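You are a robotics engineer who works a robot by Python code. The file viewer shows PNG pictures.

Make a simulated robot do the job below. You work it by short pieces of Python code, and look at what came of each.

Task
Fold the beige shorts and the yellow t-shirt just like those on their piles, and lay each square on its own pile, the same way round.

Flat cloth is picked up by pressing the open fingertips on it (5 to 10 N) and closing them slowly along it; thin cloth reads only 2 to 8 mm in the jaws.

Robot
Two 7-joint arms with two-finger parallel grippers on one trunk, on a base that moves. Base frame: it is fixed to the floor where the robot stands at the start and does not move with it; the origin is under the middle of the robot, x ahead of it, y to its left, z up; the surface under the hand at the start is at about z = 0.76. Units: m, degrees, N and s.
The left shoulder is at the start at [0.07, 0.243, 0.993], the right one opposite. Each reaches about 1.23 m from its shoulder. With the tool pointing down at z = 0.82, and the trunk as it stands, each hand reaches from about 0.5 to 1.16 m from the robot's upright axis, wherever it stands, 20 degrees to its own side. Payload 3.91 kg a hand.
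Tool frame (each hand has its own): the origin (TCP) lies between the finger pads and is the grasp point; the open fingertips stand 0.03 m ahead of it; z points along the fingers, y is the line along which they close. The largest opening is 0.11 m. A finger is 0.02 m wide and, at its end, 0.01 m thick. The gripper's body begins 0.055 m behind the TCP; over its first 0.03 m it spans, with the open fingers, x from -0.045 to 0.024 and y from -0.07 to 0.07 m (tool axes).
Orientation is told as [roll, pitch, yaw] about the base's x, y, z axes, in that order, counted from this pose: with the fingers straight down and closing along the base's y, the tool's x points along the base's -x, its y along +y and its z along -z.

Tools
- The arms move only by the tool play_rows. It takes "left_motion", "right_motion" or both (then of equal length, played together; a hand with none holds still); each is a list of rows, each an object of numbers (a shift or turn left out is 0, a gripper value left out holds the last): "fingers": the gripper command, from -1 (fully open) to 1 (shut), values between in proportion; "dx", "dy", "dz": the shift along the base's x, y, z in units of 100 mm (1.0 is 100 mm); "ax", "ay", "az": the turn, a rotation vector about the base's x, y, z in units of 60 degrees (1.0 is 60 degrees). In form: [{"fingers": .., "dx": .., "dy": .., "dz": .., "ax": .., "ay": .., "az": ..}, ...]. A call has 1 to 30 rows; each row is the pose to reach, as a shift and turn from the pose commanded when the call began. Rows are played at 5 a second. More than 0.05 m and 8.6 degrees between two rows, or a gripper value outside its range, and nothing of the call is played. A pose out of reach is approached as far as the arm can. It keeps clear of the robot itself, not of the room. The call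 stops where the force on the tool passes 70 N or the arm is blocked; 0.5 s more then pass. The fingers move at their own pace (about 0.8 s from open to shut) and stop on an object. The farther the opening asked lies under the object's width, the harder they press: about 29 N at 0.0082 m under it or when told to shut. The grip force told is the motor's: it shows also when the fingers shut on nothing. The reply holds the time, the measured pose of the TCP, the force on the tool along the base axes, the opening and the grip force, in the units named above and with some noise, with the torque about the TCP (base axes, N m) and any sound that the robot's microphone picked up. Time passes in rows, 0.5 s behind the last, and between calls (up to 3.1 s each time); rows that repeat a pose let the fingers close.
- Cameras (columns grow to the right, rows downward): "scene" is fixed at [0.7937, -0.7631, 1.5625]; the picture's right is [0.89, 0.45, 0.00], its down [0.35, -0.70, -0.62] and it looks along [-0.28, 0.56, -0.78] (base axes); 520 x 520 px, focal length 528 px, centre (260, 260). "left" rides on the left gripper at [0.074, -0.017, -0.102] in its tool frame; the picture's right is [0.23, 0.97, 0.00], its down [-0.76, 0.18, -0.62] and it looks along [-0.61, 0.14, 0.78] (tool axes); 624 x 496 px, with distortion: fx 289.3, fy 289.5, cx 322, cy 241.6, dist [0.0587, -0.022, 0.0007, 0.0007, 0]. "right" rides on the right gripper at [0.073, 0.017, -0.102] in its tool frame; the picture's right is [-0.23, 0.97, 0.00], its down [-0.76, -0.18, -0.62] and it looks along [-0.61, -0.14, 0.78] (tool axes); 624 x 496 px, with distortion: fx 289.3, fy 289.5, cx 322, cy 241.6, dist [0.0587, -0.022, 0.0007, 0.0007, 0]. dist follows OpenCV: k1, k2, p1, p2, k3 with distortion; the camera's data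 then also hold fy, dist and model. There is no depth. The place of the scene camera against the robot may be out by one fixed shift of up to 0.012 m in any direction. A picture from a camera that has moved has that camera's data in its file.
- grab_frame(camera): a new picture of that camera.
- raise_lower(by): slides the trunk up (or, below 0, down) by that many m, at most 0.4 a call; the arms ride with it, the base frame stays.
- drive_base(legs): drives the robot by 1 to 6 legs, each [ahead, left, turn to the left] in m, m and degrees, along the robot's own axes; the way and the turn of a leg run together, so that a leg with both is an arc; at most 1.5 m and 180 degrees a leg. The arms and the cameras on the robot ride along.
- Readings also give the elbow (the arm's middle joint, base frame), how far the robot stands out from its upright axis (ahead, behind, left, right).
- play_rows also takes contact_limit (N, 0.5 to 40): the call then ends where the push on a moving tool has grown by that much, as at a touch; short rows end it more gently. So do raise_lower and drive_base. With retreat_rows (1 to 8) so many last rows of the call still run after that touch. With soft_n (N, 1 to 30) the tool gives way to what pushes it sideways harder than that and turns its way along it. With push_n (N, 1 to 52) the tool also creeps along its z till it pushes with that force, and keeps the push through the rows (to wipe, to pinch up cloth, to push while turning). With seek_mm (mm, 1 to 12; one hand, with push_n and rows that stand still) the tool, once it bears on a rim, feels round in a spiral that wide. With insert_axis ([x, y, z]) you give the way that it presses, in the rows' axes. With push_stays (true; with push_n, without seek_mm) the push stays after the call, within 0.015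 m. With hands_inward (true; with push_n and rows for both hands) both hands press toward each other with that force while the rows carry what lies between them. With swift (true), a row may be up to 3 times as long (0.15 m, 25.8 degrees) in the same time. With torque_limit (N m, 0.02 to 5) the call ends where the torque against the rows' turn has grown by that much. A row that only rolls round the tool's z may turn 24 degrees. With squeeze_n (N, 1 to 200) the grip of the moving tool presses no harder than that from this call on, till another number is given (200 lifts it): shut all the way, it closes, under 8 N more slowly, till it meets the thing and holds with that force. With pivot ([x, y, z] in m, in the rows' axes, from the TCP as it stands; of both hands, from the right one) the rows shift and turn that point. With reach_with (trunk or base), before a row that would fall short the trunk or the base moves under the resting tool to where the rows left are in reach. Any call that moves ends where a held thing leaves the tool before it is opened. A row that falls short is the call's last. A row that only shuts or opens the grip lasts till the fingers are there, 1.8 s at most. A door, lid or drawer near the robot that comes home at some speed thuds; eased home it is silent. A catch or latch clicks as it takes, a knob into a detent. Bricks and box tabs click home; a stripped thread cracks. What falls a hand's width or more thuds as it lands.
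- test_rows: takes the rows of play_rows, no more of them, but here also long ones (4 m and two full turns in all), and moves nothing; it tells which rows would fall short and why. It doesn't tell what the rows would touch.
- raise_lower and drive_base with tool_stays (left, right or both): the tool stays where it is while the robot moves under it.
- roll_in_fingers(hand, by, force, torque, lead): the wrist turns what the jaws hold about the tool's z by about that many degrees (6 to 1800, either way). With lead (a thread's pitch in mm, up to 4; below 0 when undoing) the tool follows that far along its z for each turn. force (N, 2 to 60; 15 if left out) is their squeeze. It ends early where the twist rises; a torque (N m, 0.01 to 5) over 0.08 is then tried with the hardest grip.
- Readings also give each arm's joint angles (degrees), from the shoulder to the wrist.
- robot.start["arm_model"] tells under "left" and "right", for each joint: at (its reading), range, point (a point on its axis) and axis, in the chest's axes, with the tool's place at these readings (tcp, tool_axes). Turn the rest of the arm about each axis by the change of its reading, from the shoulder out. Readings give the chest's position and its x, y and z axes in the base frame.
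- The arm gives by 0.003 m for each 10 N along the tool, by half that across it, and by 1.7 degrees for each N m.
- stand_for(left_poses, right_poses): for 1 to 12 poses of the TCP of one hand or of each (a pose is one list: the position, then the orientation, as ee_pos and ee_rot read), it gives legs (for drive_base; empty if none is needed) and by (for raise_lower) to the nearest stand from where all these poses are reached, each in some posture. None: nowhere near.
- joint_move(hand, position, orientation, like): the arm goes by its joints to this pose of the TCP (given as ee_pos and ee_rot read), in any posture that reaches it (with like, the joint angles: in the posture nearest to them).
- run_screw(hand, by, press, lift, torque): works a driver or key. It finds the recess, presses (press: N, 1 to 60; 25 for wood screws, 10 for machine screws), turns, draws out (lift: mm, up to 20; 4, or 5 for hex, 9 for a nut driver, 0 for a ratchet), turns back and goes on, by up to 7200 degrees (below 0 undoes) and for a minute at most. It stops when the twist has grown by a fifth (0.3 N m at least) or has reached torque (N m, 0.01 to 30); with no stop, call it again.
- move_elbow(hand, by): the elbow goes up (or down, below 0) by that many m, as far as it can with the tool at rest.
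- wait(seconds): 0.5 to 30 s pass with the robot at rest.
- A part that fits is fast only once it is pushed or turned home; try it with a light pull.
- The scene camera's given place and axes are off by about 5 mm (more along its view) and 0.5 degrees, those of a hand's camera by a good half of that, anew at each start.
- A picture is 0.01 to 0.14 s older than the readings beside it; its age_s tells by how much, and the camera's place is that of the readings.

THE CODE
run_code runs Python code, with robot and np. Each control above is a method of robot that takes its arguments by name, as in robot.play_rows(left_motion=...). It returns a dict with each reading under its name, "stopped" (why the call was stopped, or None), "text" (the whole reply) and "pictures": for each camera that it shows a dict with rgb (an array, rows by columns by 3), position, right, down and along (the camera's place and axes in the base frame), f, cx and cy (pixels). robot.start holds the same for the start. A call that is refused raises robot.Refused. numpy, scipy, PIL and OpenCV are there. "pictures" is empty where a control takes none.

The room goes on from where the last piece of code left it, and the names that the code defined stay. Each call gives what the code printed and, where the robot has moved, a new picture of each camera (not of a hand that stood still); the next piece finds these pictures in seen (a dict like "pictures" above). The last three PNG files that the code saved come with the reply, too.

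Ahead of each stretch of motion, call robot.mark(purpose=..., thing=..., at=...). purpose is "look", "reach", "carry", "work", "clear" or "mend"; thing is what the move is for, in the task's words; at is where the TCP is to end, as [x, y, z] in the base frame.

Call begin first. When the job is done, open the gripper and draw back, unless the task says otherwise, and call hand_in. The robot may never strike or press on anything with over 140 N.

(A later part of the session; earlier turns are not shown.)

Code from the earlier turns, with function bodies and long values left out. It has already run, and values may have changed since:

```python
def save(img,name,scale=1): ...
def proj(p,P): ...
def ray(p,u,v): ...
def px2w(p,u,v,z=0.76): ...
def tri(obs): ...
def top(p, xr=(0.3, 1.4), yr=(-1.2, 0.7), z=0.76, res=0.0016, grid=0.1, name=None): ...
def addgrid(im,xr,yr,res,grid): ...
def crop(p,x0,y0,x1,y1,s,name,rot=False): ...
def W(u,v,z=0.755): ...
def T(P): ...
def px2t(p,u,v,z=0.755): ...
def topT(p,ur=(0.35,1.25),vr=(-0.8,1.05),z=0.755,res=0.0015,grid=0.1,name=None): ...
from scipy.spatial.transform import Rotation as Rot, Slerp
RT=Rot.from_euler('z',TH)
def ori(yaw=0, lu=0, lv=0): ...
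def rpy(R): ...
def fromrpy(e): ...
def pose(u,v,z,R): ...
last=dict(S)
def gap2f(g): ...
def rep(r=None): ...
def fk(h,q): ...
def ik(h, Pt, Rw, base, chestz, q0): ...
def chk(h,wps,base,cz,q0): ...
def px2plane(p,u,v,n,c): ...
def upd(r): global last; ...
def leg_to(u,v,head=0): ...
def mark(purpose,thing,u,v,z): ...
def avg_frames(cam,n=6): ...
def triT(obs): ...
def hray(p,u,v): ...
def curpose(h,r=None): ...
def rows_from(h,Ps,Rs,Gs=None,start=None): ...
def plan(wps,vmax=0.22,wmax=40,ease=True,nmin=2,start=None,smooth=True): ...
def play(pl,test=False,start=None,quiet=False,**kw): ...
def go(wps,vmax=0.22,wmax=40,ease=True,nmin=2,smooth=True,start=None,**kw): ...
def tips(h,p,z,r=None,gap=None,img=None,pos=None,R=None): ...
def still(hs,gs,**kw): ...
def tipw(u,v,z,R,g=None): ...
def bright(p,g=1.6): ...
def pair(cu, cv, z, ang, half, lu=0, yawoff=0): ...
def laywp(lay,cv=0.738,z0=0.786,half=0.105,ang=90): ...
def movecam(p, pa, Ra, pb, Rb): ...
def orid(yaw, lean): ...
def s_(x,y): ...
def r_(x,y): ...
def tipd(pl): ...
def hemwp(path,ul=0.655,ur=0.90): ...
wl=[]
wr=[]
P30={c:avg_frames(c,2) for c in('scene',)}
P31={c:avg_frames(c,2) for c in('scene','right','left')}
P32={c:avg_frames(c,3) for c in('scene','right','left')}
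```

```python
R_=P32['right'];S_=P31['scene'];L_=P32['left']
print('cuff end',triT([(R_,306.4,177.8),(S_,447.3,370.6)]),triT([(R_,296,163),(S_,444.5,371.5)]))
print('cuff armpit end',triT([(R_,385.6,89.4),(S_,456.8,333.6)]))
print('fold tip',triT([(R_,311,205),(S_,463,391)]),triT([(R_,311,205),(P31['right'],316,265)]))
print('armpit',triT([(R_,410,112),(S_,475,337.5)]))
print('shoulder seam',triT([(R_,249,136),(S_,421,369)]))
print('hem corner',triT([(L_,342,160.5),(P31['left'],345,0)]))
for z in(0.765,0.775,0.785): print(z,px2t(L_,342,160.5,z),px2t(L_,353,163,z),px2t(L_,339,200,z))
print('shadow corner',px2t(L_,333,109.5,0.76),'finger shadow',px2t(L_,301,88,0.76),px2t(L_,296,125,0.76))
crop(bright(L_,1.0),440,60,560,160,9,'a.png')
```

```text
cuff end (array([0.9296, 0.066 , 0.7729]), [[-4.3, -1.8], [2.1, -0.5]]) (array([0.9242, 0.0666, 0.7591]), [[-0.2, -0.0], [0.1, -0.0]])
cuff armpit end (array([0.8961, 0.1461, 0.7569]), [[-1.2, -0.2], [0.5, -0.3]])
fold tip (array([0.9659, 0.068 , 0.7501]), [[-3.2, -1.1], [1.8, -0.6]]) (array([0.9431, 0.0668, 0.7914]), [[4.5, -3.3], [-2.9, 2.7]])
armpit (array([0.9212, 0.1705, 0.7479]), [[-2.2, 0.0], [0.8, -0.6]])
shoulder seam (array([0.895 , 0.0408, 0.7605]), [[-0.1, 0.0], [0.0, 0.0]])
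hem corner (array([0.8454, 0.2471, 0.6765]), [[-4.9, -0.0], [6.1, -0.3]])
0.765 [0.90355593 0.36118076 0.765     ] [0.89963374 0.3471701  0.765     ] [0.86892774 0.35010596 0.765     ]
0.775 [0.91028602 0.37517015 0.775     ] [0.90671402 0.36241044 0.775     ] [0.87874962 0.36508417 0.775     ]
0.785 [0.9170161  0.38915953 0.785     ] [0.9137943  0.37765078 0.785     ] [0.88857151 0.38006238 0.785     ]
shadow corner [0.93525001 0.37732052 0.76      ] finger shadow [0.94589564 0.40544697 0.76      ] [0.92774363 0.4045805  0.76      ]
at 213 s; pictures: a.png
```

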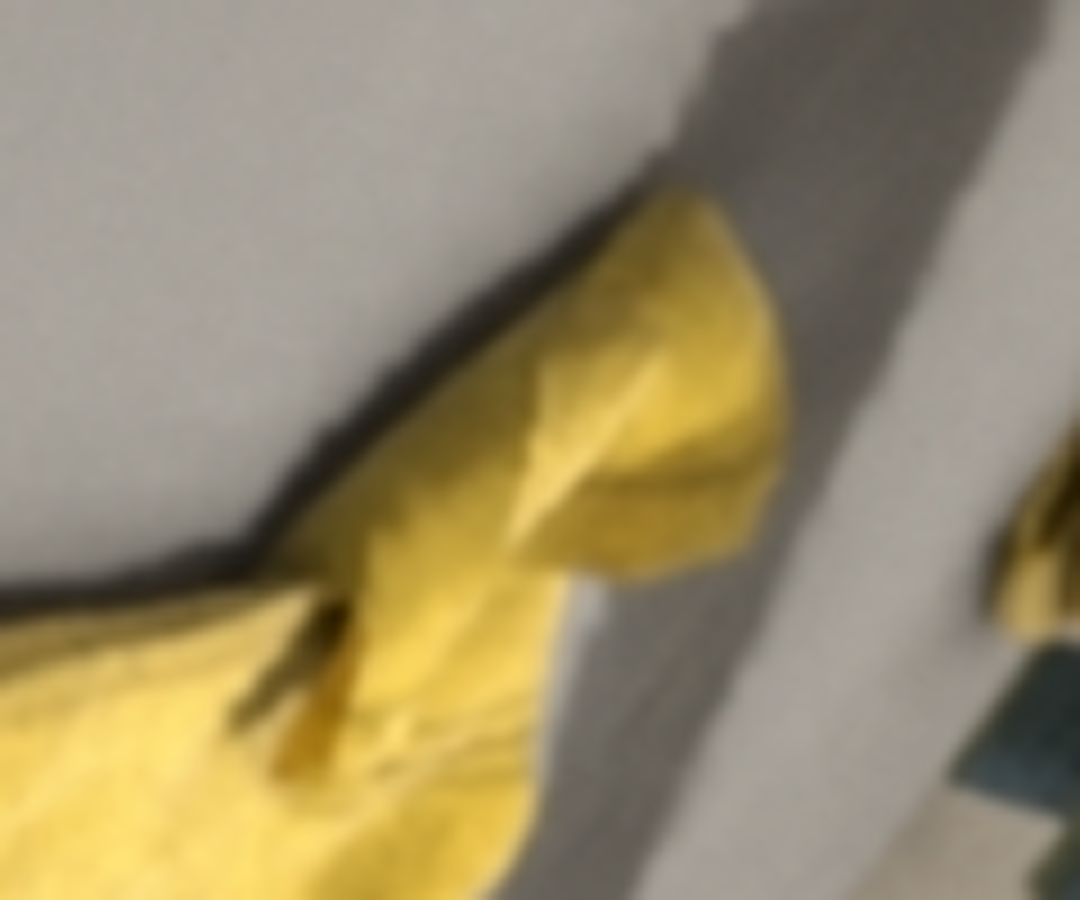

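```python
print('cuff end',triT([(R_,306.4,177.8),(L_,522.8,120.9)]))
print('cuff top mid',triT([(R_,322,152),(L_,510,124)]))
print('fold tip',triT([(R_,311,205),(L_,516,81)]))
print('armpit',triT([(R_,409,110),(L_,475.3,124.8)]))
print('cuff armpit end',triT([(R_,385.6,89.4),(L_,472,146.7)]))
for z in(0.775,0.785,0.795): print(z,np.round(px2t(R_,296,163,z),3),np.round(px2t(R_,310,140,z),3),np.round(px2t(R_,330,143,z),3),np.round(px2t(R_,345,184,z),3))
print('hem corner',triT([(L_,342,160.5),(P31['right'],519,117)]))
crop(bright(P31['right'],1.0),430,0,560,150,7,'a.png')
```

```text
cuff end (array([0.9244, 0.064 , 0.7959]), [[0.7, 4.1], [-2.2, 1.7]])
cuff top mid (array([0.9169, 0.0802, 0.7879]), [[0.9, 7.2], [-3.5, 3.1]])
fold tip (array([0.9608, 0.0675, 0.7657]), [[0.4, 1.8], [-1.3, 1.0]])
armpit (array([0.9152, 0.1551, 0.7734]), [[-0.2, 6.1], [-3.0, 3.4]])
cuff armpit end (array([0.8926, 0.1354, 0.7778]), [[-0.2, 2.6], [-0.9, 1.1]])
0.775 [0.918 0.064 0.775] [0.906 0.078 0.775] [0.913 0.091 0.775] [0.947 0.096 0.775]
0.785 [0.914 0.062 0.785] [0.903 0.075 0.785] [0.909 0.088 0.785] [0.942 0.093 0.785]
0.795 [0.91  0.061 0.795] [0.9   0.073 0.795] [0.906 0.085 0.795] [0.936 0.09  0.795]
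hem corner (array([0.9101, 0.3803, 0.7781]), [[-1.9, 3.6], [-0.9, 2.1]])
at 213 s; pictures: a.png
```

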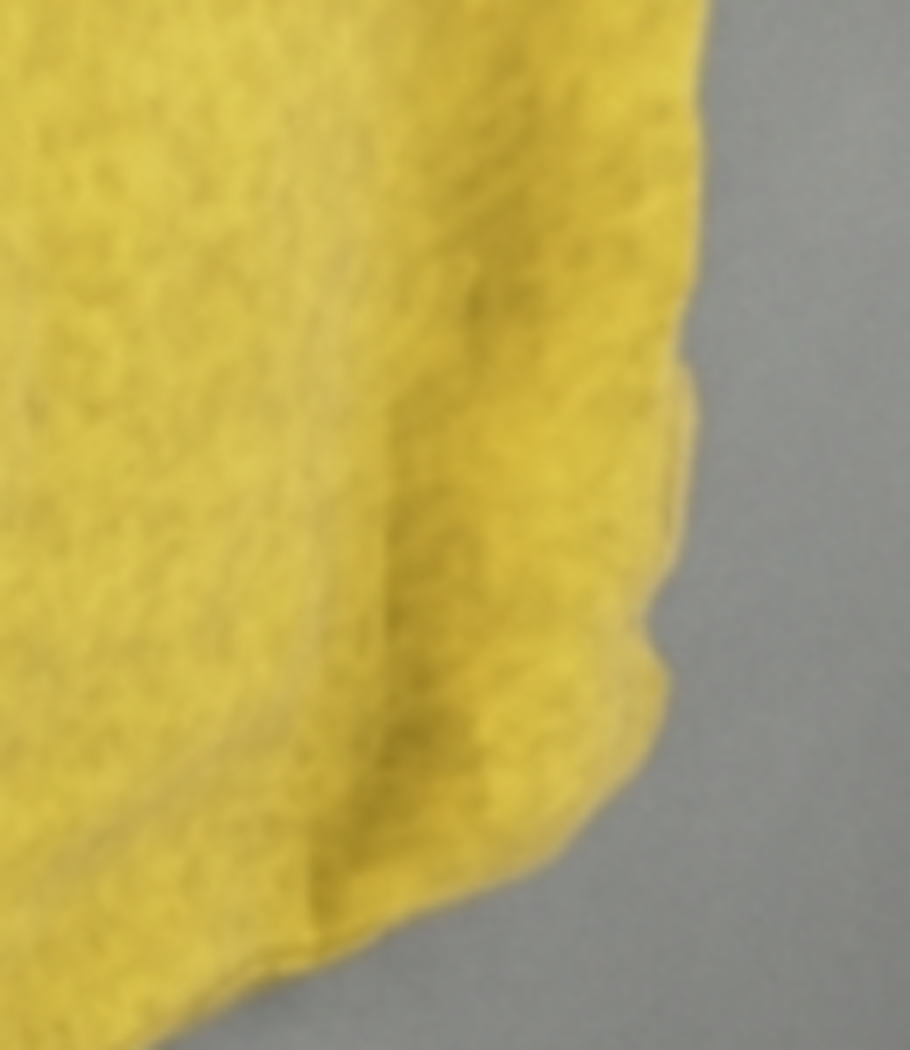

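```python
Rr=orid(0,0); Rr=RT*Rot.from_euler('z',23,degrees=True)*RT.inv()*ori(90,20)
print(np.round(T(Rr.apply([0,0,1.])),2),np.round(T(Rr.apply([1.,0,0])),2))
wp={'left':[tipw(0.902,0.405,0.787,ori(180,0,-45),0.024),tipw(0.901,0.395,0.7785,ori(180,0,-45),0.024),tipw(0.900,0.378,0.7772,ori(180,0,-45),0.024)],
    'right':[tipw(0.913,0.07,0.835,ori(70,12,5),0.058),tipw(0.920,0.076,0.808,Rr,0.058),tipw(0.929,0.080,0.781,Rr,0.058)]}
mark('reach','yellow t-shirt',*wp['right'][-1][0])
r=go(wp,vmax=0.07,wmax=42)
P33={c:avg_frames(c,2) for c in('left','right')}
save(np.hstack([bright(P33['left'],1.1)['rgb'][40:280,200:460],bright(P33['right'],1.1)['rgb'][40:280,190:450]]),'a.png',2.4)
```

```text
[ 0.31  0.13 -0.94] [ 0.39 -0.92 -0.  ]
18 rows: every row is in reach
t 216.6 stopped None
left T [0.9004 0.4001 0.7986] rpyT [ 4.520e+01 -1.000e-01 -1.799e+02] F [1.2 1.3 0. ] gap 0.0234 grip 0.0 q [89.2, 27.4, -128.6, 77.6, -16.8, 31.5, -3.3] elb [0.6  0.8  1.25]
right T [0.92   0.076  0.8098] rpyT [-20.2  -0.3 112.9] F [ 0.5 -0.1  0.4] gap 0.0584 grip 0.1 q [89.0, 41.2, -119.8, 87.7, 78.1, -41.0, -58.6] elb [ 0.52 -0.23  1.25]
base T [0.028 0.344] head -0.3 chest z 1.2759 out [0.97, 0.27, 0.56, 0.67]
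at 217 s; pictures: scene, right, left, a.png
```

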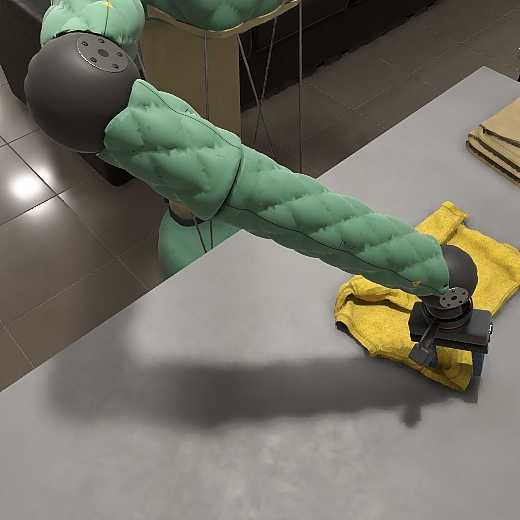

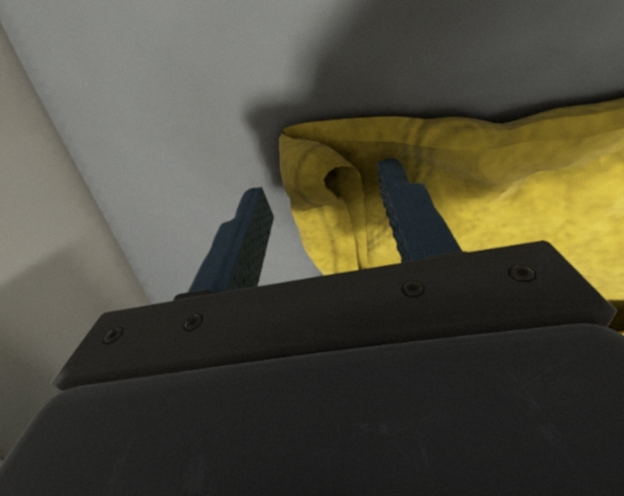

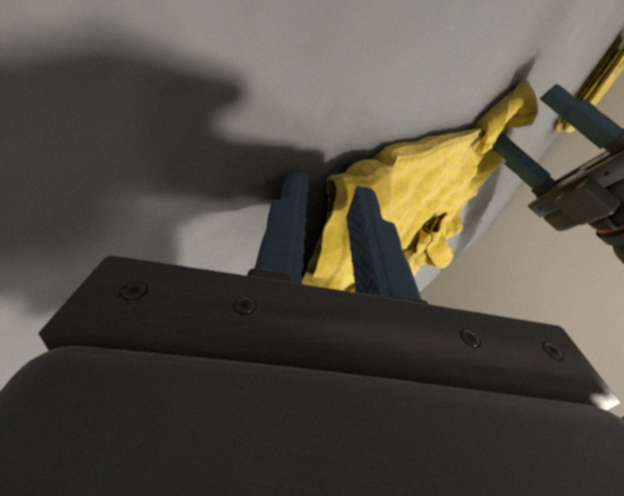

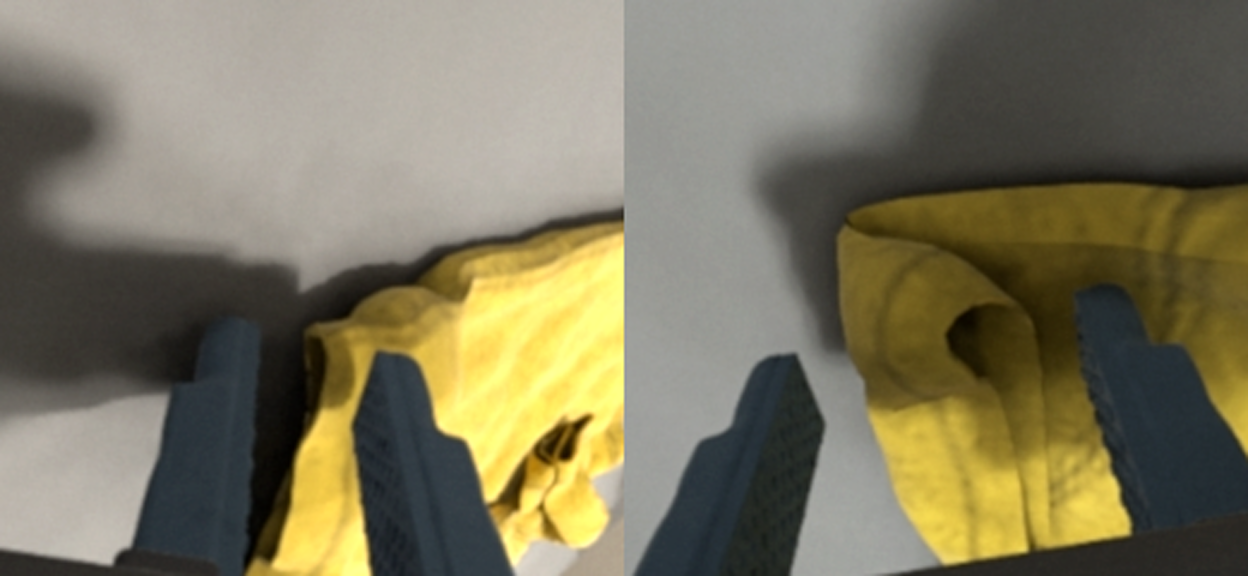

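```python
mark('reach','yellow t-shirt',0.900,0.387,0.792)
r=go({'left':[tipw(0.900,0.3595,0.7772,ori(180,0,-45))]},vmax=0.04,quiet=True)
Pa=avg_frames('left',2)
pl={'left':([np.array(tipw(0.900,0.3595+0.0065*s,0.7772-0.0065*s,ori(180,0,-45))[0]) for s in(0.5,1,1)],[ori(180,0,-45)]*3,[0.014,0.0,0.0]),
    'right':([np.array(tipw(0.929,0.080,0.781,Rr)[0])]*3,[Rr]*3,[0.035,0.015,0.0])}
r=play(pl,squeeze_n=12,quiet=True)
r=still(['left','right'],[0.0],squeeze_n=12); rep()
P34={c:avg_frames(c,2) for c in('left','right')}
save(np.hstack([bright(Pa,1.1)['rgb'][60:280,230:420],bright(P34['left'],1.1)['rgb'][60:280,230:420],bright(P34['right'],1.3)['rgb'][60:280,210:420]]),'a.png',2.2)
```

```text
3 rows: every row is in reach
t 221.8 stopped None
left T [0.8997 0.3871 0.7916] rpyT [4.5e+01 1.0e-01 1.8e+02] F [ 1.3  0.8 -0.1] gap 0.0018 grip 12.4 q [88.6, 26.0, -128.9, 76.8, -16.1, 30.8, -3.8] elb [0.6  0.79 1.24]
right T [0.9202 0.0757 0.8095] rpyT [-20.   -0.2 113.2] F [ 0.6 -0.4  0.6] gap 0.0024 grip 12.2 q [88.7, 41.1, -119.5, 87.4, 78.3, -41.2, -59.3] elb [ 0.52 -0.23  1.25]
base T [0.028 0.344] head -0.3 chest z 1.2778 out [0.97, 0.27, 0.55, 0.67]
at 222 s; pictures: scene, right, left, a.png
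```

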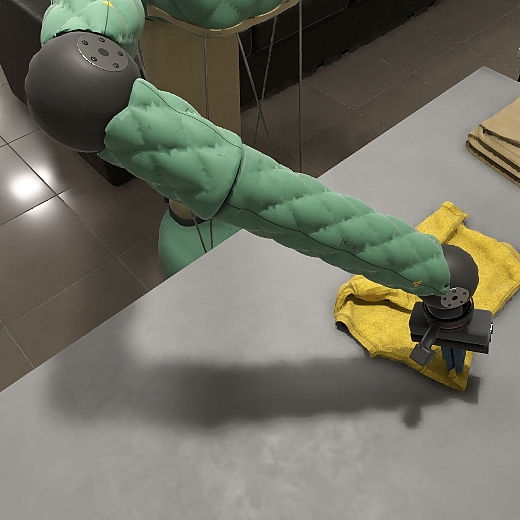

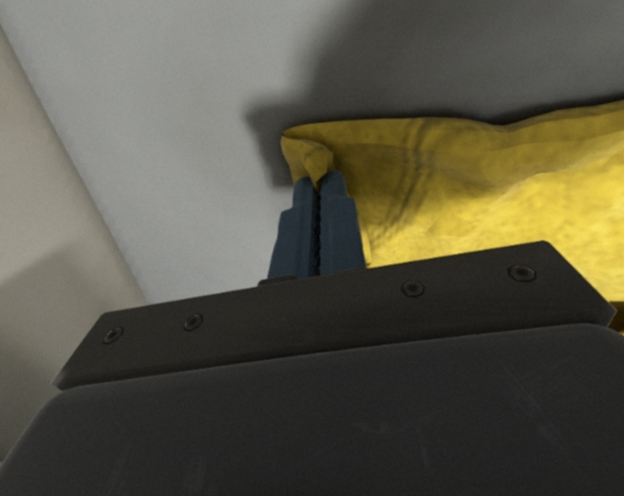

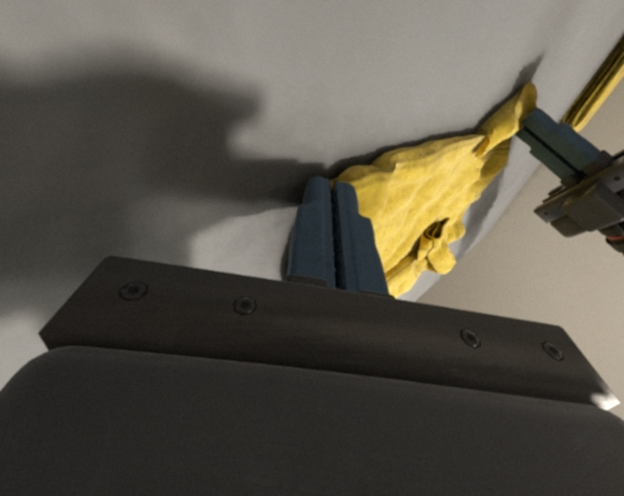

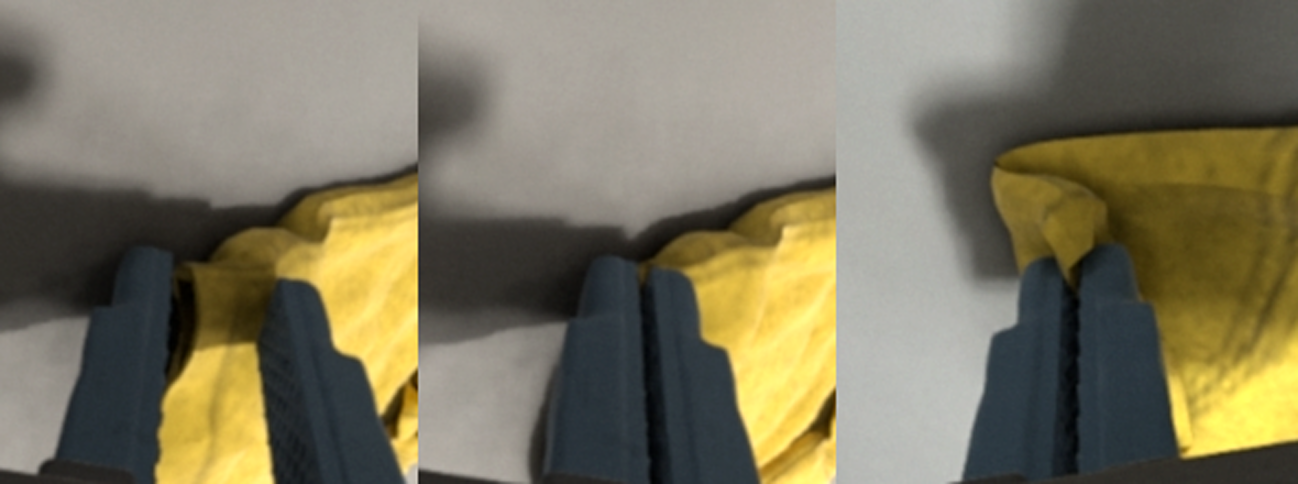

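```python
def Rs(rot,lean): return RT*Rot.from_euler('z',rot,degrees=True)*RT.inv()*ori(90,lean)
def farL(th):
    a=np.radians(th); s=th/180
    return tipw(0.863+0.037*np.cos(a),0.366+0.006*min(1,th/45),0.774+0.013*s+0.030*np.sin(a),ori(180-th,0,-45-5*min(1,th/45)))
wl=[farL(t) for t in(20,45,70,90)]
wr=[tipw(0.935,0.084,0.815,Rs(15,10)),tipw(0.932,0.09,0.855,Rs(5,5)),tipw(0.903,0.095,0.878,Rs(-5,10)),tipw(0.866,0.098,0.885,Rs(-10,15))]
mark('work','yellow t-shirt',*wr[-1][0])
r=go({'left':wl,'right':wr},vmax=0.12,wmax=41)
```

```text
13 rows: every row is in reach
t 225.6 stopped None
left T [0.8632 0.3955 0.8296] rpyT [ 0.  50.1 89.9] F [ 1.4  1.  -0.3] gap 0.0018 grip 11.9 q [78.6, 36.5, -107.7, 85.0, -42.5, 34.7, -76.9] elb [0.55 0.87 1.18]
right T [0.858  0.1001 0.9138] rpyT [-14.8   0.4  80.1] F [ 0.6 -0.2  0.2] gap 0.0024 grip 12.6 q [99.5, 41.8, -122.0, 100.7, 75.9, -58.5, -16.1] elb [ 0.52 -0.24  1.33]
base T [0.028 0.344] head -0.3 chest z 1.2764 out [0.9, 0.27, 0.63, 0.68]
at 226 s; pictures: scene, right, left
```

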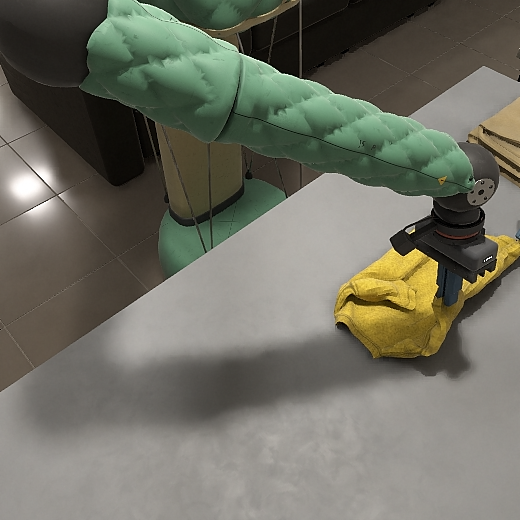

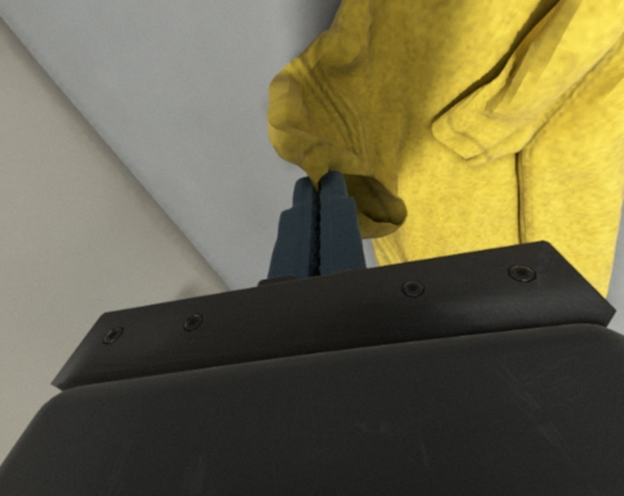

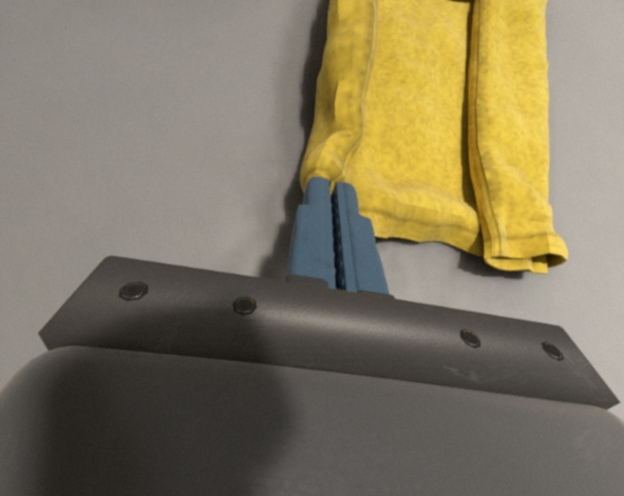

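```python
wl=[farL(t) for t in(115,140,160,180)]
wr=[tipw(0.815,0.10,0.875,Rs(-16,24)),tipw(0.775,0.103,0.846,Rs(-22,34)),tipw(0.757,0.105,0.82,Rs(-25,42)),tipw(0.750,0.106,0.805,Rs(-25,45))]
mark('work','yellow t-shirt',*wr[-1][0])
r=go({'left':wl,'right':wr},vmax=0.12,wmax=41)
P35={c:avg_frames(c,2) for c in('scene','right','left')}
topT(bright(P35['scene'],1.1),(0.62,0.97),(-0.05,0.45),z=0.772,res=0.00045,grid=0.05,name='a.png')
```

```text
13 rows: every row is in reach
t 228.8 stopped None
left T [0.8262 0.3947 0.807 ] rpyT [-50.1  -0.1  -0. ] F [1.5 1.  0.6] gap 0.0018 grip 11.8 q [66.0, 39.6, -92.1, 89.1, -62.3, 38.6, -155.7] elb [0.5 0.9 1.1]
right T [0.7302 0.1149 0.8268] rpyT [-45.2  -0.1  65. ] F [ 0.5 -0.1  0.5] gap 0.0024 grip 12.1 q [86.7, 42.3, -124.8, 118.9, 23.9, -80.5, 34.1] elb [ 0.51 -0.24  1.23]
base T [0.028 0.344] head -0.3 chest z 1.2769 out [0.86, 0.27, 0.64, 0.68]
at 229 s; pictures: scene, right, left, a.png
```

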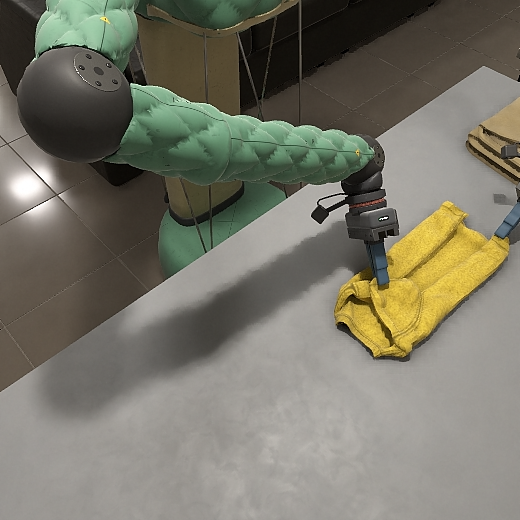

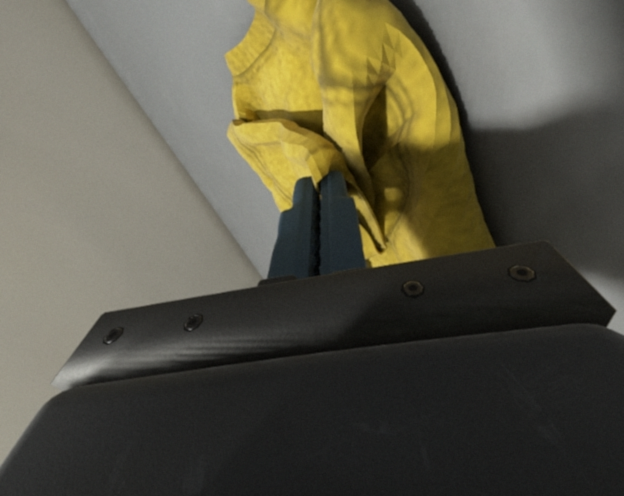

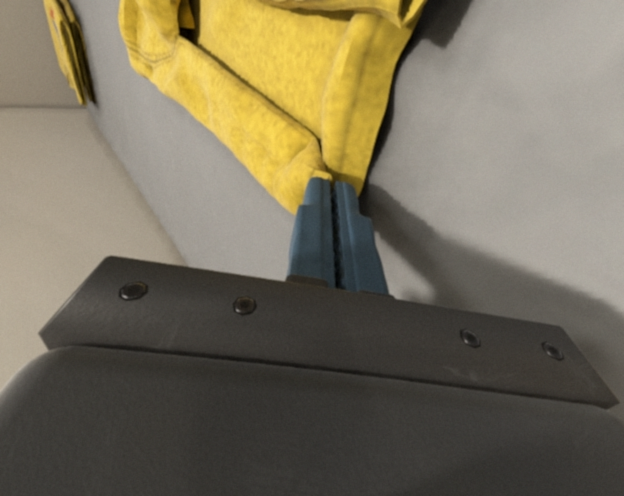

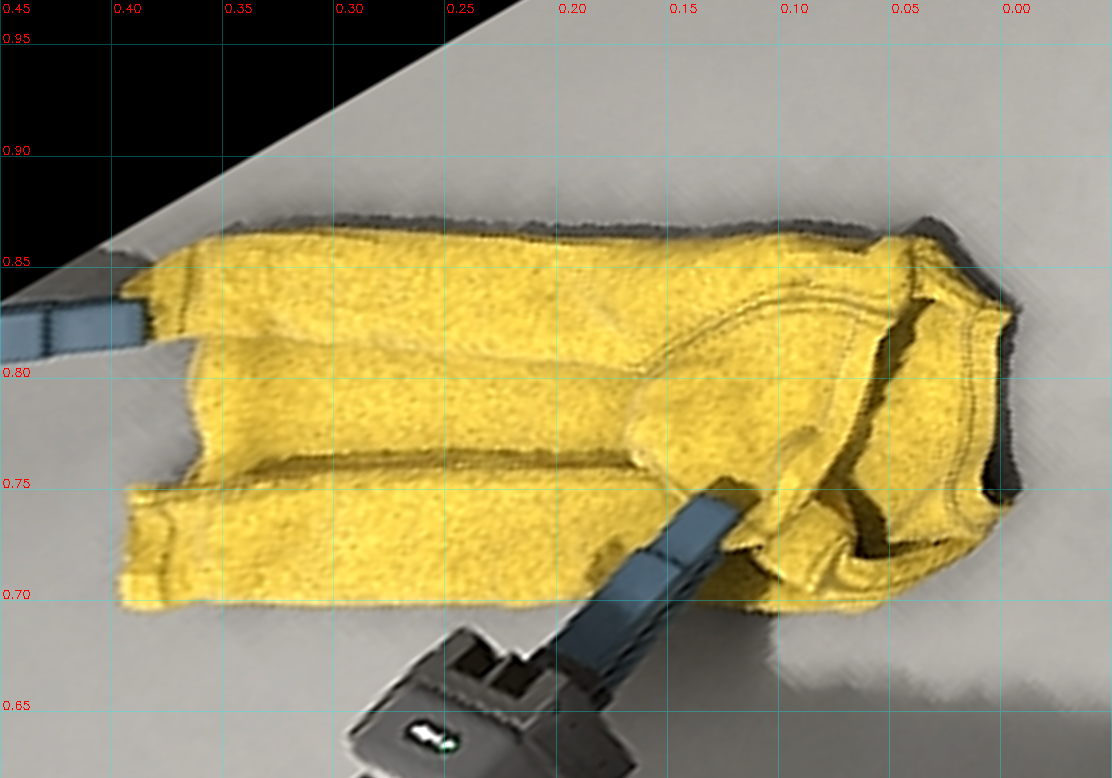

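```python
mark('work','yellow t-shirt',0.821,0.398,0.803)
r=go({'left':[tipw(0.821,0.376,0.784,ori(0,0,-50))],'right':[tipw(0.750,0.106,0.800,Rs(-25,45))]},vmax=0.04,quiet=True)
mark('clear','yellow t-shirt',0.80,0.42,0.89)
r=still(['left','right'],[0.018])
def sh(h,lean,sp=12):
    return RT*Rot.from_rotvec(np.radians([lean,0,0]))*RT.inv()*orid(0 if h=='left' else 180,sp)
r=go({'left':[tipw(0.821,0.398,0.80,ori(0,0,-50)),tipw(0.79,0.41,0.85,ori(0,0,-35)),tipw(0.66,0.30,0.90,sh('left',0),0.04)],
      'right':[tipw(0.730,0.115,0.822,Rs(-25,45)),tipw(0.72,0.11,0.87,ori(90,30)),tipw(0.78,0.05,0.90,sh('right',15),0.04)]},vmax=0.2,wmax=42)
P36={c:avg_frames(c,2) for c in('scene','right','left')}
topT(bright(P36['scene'],1.1),(0.62,0.97),(-0.05,0.45),z=0.772,res=0.00045,grid=0.05,name='a.png')
```

```text
2 rows: every row is in reach
18 rows: every row is in reach
t 235.6 stopped None
left T [0.6537 0.299  0.9299] rpyT [  0.2 -12.2  -0.1] F [-0.3  0.1 -0.2] gap 0.0409 grip 0.0 q [96.1, 23.1, -114.8, 118.5, -109.4, 69.5, -79.5] elb [0.61 0.76 1.32]
right T [0.7863 0.0421 0.9284] rpyT [ -15.6  -11.6 -176.9] F [-0.   0.1  0.1] gap 0.0385 grip 0.2 q [96.7, 51.2, -116.7, 97.5, 111.8, -67.1, -144.7] elb [ 0.46 -0.3   1.3 ]
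base T [0.028 0.344] head -0.3 chest z 1.2757 out [0.88, 0.27, 0.51, 0.74]
at 236 s; pictures: scene, right, left, a.png
```

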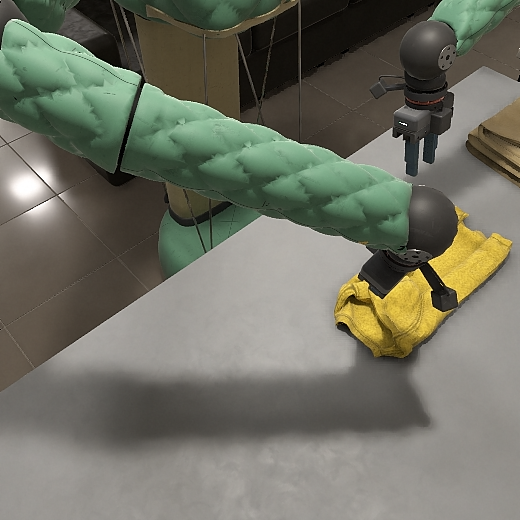

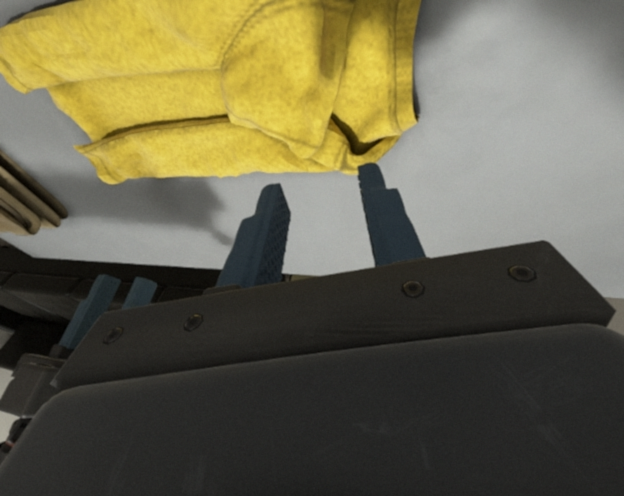

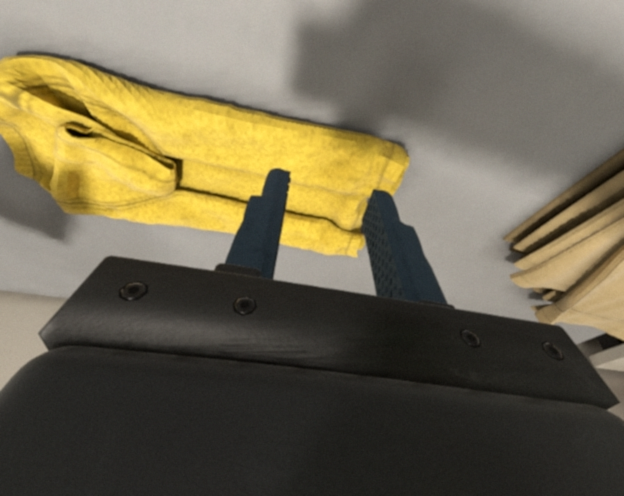

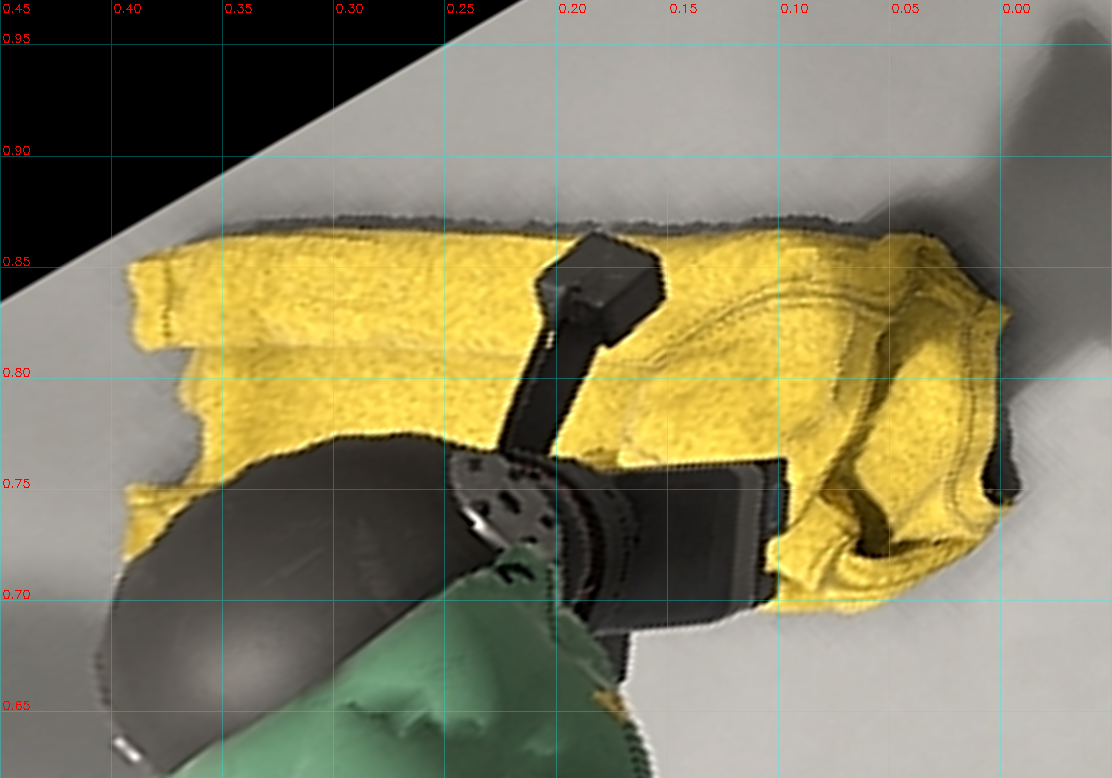

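```python
B2=(0.12,0.21,0)
for h,u in(('left',0.72),('right',0.847)):
    ws=[tipw(u,-0.01,0.79,sh(h,38)),tipw(u,0.03,0.777,sh(h,38)),tipw(u,0.08,0.89,sh(h,25)),tipw(u,0.195,0.93,sh(h,0)),tipw(u,0.30,0.89,sh(h,-25)),tipw(u,0.36,0.81,sh(h,-45))]
    chk(h,[(w[0],w[1]) for w in ws],B2,1.277,last[h+'_joint angles'])
ws=[tipw(0.78,0.2,0.775,ori(180,0,30)),tipw(0.78,0.25,1.0,ori(180)),tipw(0.95,-0.2,1.03,ori(130,10)),tipw(1.07,-0.525,1.0,ori(81,20)),tipw(0.97,-0.51,0.93,ori(81,30)),tipw(0.895,-0.495,0.815,ori(81,50))]
chk('right',[(w[0],w[1]) for w in ws],B2,1.277,last['right_joint angles'])
```

```text
left [ 0.71 -0.03  0.81] [  85  -15 -122   83  -97   98  -84] err 0.0 0.0 [0.7  0.29 1.22]
   left [0.71 0.01 0.8 ] [  85  -11 -123   87  -99   97  -82] err 0.0 0.0 [0.71 0.32 1.22]
   left [0.71 0.07 0.92] [  93    2 -115  104  -99   92  -79] err 0.0 0.0 [0.73 0.44 1.3 ]
   left [0.71 0.2  0.96] [  94   27 -111  123 -110   74  -80] err 0.0 0.0 [0.69 0.67 1.3 ]
   left [0.71 0.31 0.92] [  86   51 -111  128 -118   47  -91] err 0.0 0.0 [0.56 0.85 1.24]
   left [0.71 0.38 0.83] [  79   60 -117  121 -104   17 -116] err 0.0 0.0 [0.48 0.91 1.2 ]
   right [ 0.85 -0.03  0.81] [  77   51 -108   92  126  -54 -165] err 0.0 0.0 [ 0.55 -0.43  1.19]
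   right [0.85 0.01 0.8 ] [  77   48 -108   92  125  -51 -162] err 0.0 0.0 [ 0.57 -0.41  1.18]
   right [0.85 0.07 0.92] [  91   43 -113  100  116  -57 -140] err 0.0 0.0 [ 0.61 -0.38  1.28]
   right [0.85 0.2  0.96] [ 101   23 -120   97  110  -69 -116] err 0.0 0.0 [ 0.7  -0.21  1.36]
   right [0.85 0.31 0.92] [  99    1 -125   81  111  -85 -106] err 0.0 0.0 [ 0.73 -0.    1.34]
   right [0.85 0.38 0.83] [  89  -16 -133   59  111 -100 -106] err 0.0 0.0 [0.7  0.15 1.25]
   right [0.78 0.19 0.8 ] [  79   38 -112  107   84  -37 -113] err 0.0 0.0 [ 0.63 -0.34  1.18]
   right [0.78 0.25 1.03] [ 103   24 -112  111   96  -70  -96] err 0.0 0.0 [ 0.69 -0.21  1.38]
   right [ 0.94 -0.2   1.06] [ 107   57 -117   98   91  -69  -91] err 0.0 0.0 [ 0.5  -0.47  1.36]
   right [ 1.06 -0.52  1.03] [  97   58 -113   58  103  -58  -83] err 0.0 0.0 [ 0.51 -0.47  1.3 ]
   right [ 0.96 -0.51  0.96] [  95   73 -115   81   89  -41  -70] err 0.0 0.0 [ 0.39 -0.54  1.28]
   right [ 0.87 -0.5   0.83] [ 63  80 -96  92  36 -14 -25] err 0.0 0.0 [ 0.31 -0.56  1.22]
at 236 s; pictures: none, as the robot has not moved
```

```python
lg=leg_to(0.12,0.21); lg[2]=0.0
mark('reach','yellow t-shirt',0.878,-0.09,0.928)
r=upd(robot.drive_base(legs=[lg])); rep()
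P37={c:avg_frames(c,2) for c in('scene','right','left')}
wp={'left':[tipw(0.725,0.05,0.875,sh('left',20),0.045),tipw(0.718,-0.02,0.815,sh('left',36),0.045)],
    'right':[tipw(0.86,-0.05,0.86,sh('right',26),0.045),tipw(0.848,-0.025,0.815,sh('right',36),0.045)]}
mark('reach','yellow t-shirt',*wp['right'][-1][0])
r=go(wp,vmax=0.16)
P38={c:avg_frames(c,3) for c in('scene','right','left')}
crop(bright(P38['left'],1.1),60,0,420,280,3.2,'a.png')
crop(bright(P38['right'],1.2),60,0,420,280,3.2,'b.png')
```

```text
t 237.8 stopped None
left T [0.7461 0.165  0.9291] rpyT [  0.3 -12.1  -0.1] F [-0.1  0.2  0. ] gap 0.0409 grip 0.0 q [96.1, 23.1, -114.8, 118.4, -109.4, 69.5, -79.5] elb [0.7  0.63 1.32]
right T [ 0.879  -0.0917  0.927 ] rpyT [ -15.6  -11.6 -176.9] F [ 0.2 -0.2  0.1] gap 0.0385 grip 0.0 q [96.6, 51.2, -116.7, 97.5, 111.9, -67.2, -144.7] elb [ 0.55 -0.44  1.3 ]
base T [0.118 0.21 ] head -0.6 chest z 1.2756 out [0.88, 0.27, 0.51, 0.74]
9 rows: every row is in reach
t 240.8 stopped None
left T [ 0.7116 -0.0363  0.8388] rpyT [36.3 -9.8 -7.1] F [-1.3 -0.4 -0.3] gap 0.0448 grip 0.1 q [90.4, -14.1, -121.5, 87.3, -94.0, 95.4, -81.2] elb [0.71 0.29 1.26]
right T [ 0.853  -0.0424  0.84  ] rpyT [ -36.3   -9.7 -172.8] F [0.5 0.2 0.3] gap 0.0455 grip 0.1 q [82.6, 52.3, -109.6, 95.7, 123.6, -54.9, -159.9] elb [ 0.54 -0.44  1.22]
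base T [0.118 0.21 ] head -0.6 chest z 1.2726 out [0.86, 0.27, 0.32, 0.75]
at 241 s; pictures: scene, right, left, a.png, b.png
```

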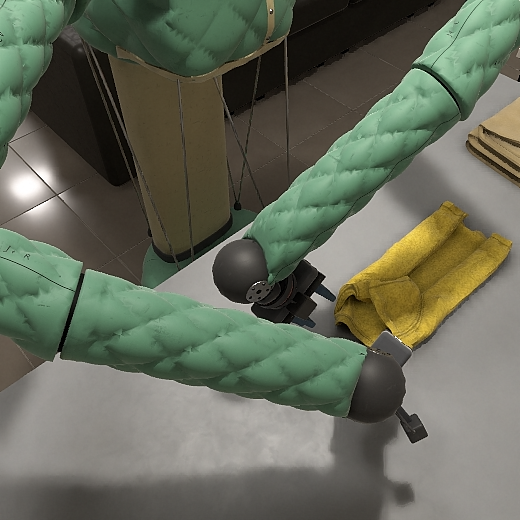

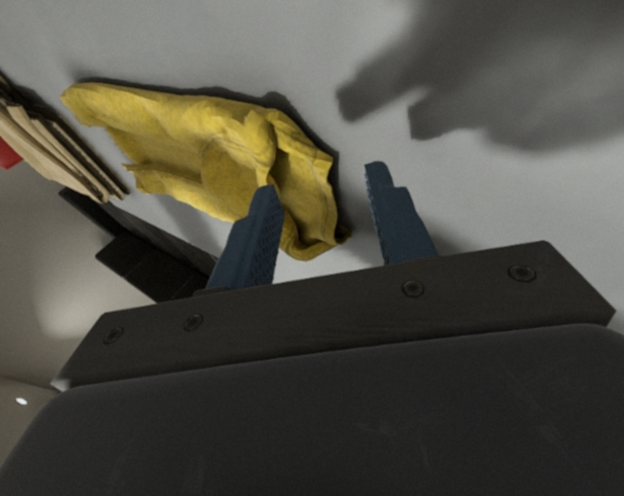

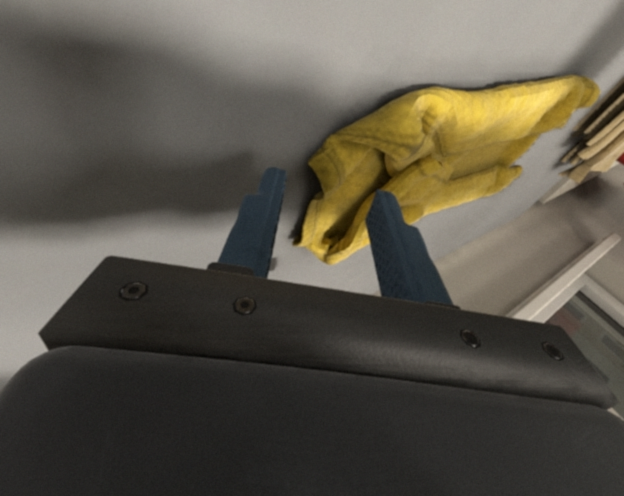

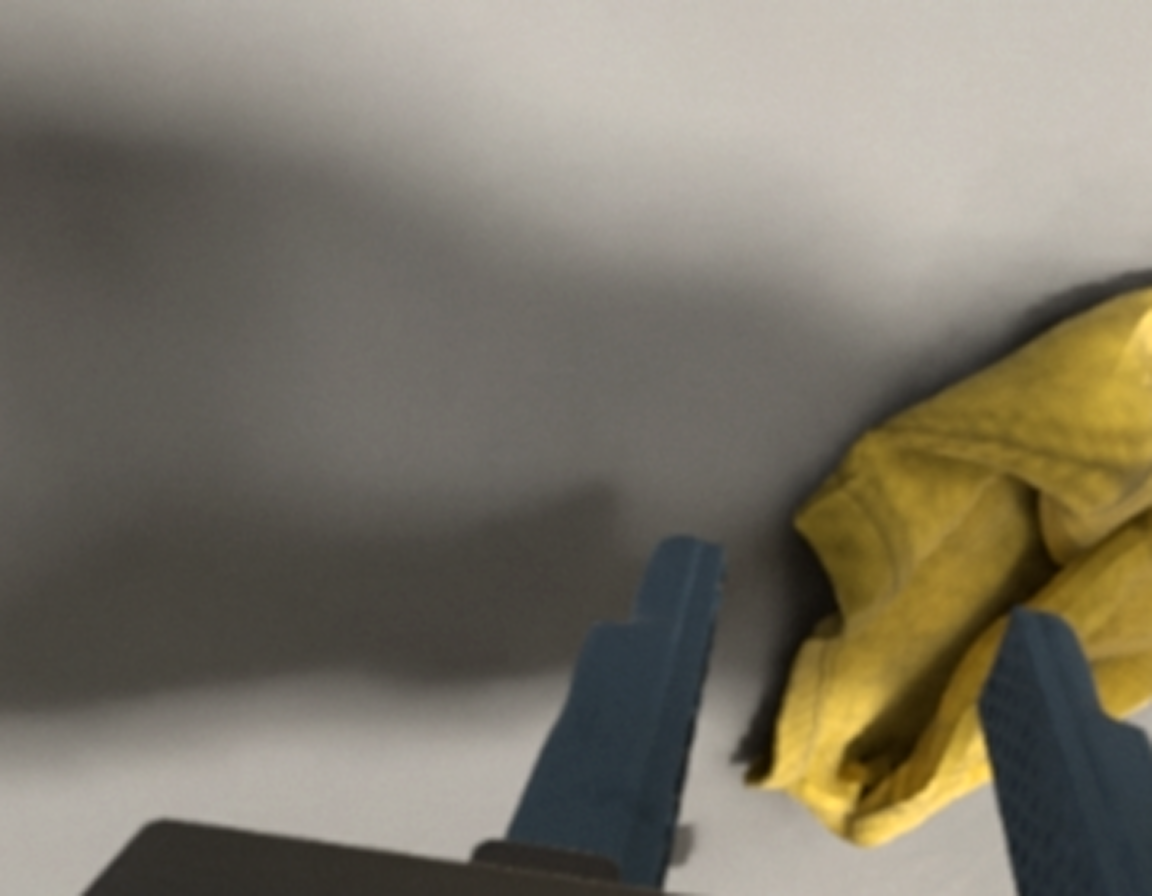

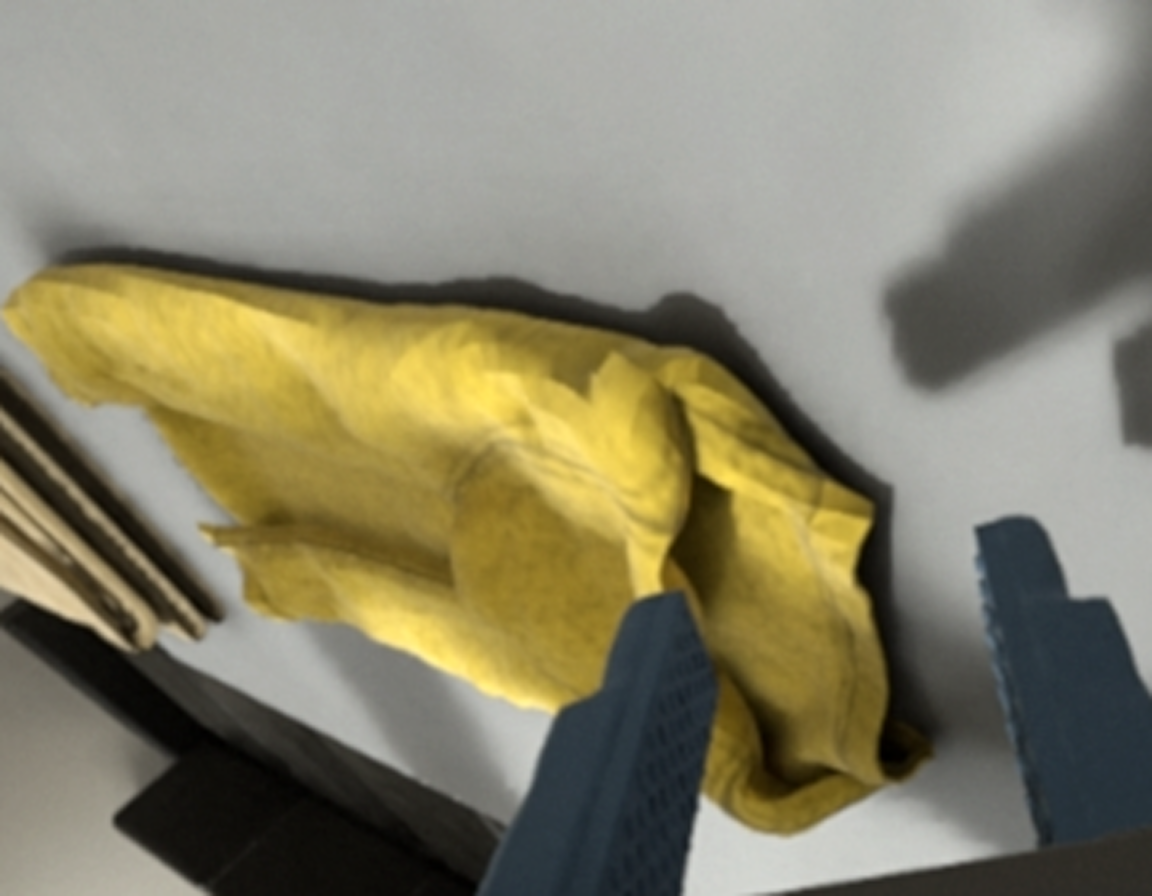

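```python
import inspect
rep()
save(bright(P38['left'],1.0),'l.png') if False else None
from PIL import Image
for c in ('left','right','scene'):
    Image.fromarray(P38[c]['rgb']).resize((P38[c]['rgb'].shape[1]*2,P38[c]['rgb'].shape[0]*2),Image.LANCZOS).save(f'{c}.png')
```

```text
t 240.8 stopped None
left T [ 0.7116 -0.0363  0.8388] rpyT [36.3 -9.8 -7.1] F [-1.3 -0.4 -0.3] gap 0.0448 grip 0.1 q [90.4, -14.1, -121.5, 87.3, -94.0, 95.4, -81.2] elb [0.71 0.29 1.26]
right T [ 0.853  -0.0424  0.84  ] rpyT [ -36.3   -9.7 -172.8] F [0.5 0.2 0.3] gap 0.0455 grip 0.1 q [82.6, 52.3, -109.6, 95.7, 123.6, -54.9, -159.9] elb [ 0.54 -0.44  1.22]
base T [0.118 0.21 ] head -0.6 chest z 1.2726 out [0.86, 0.27, 0.32, 0.75]
at 241 s; pictures: left.png, right.png, scene.png
```

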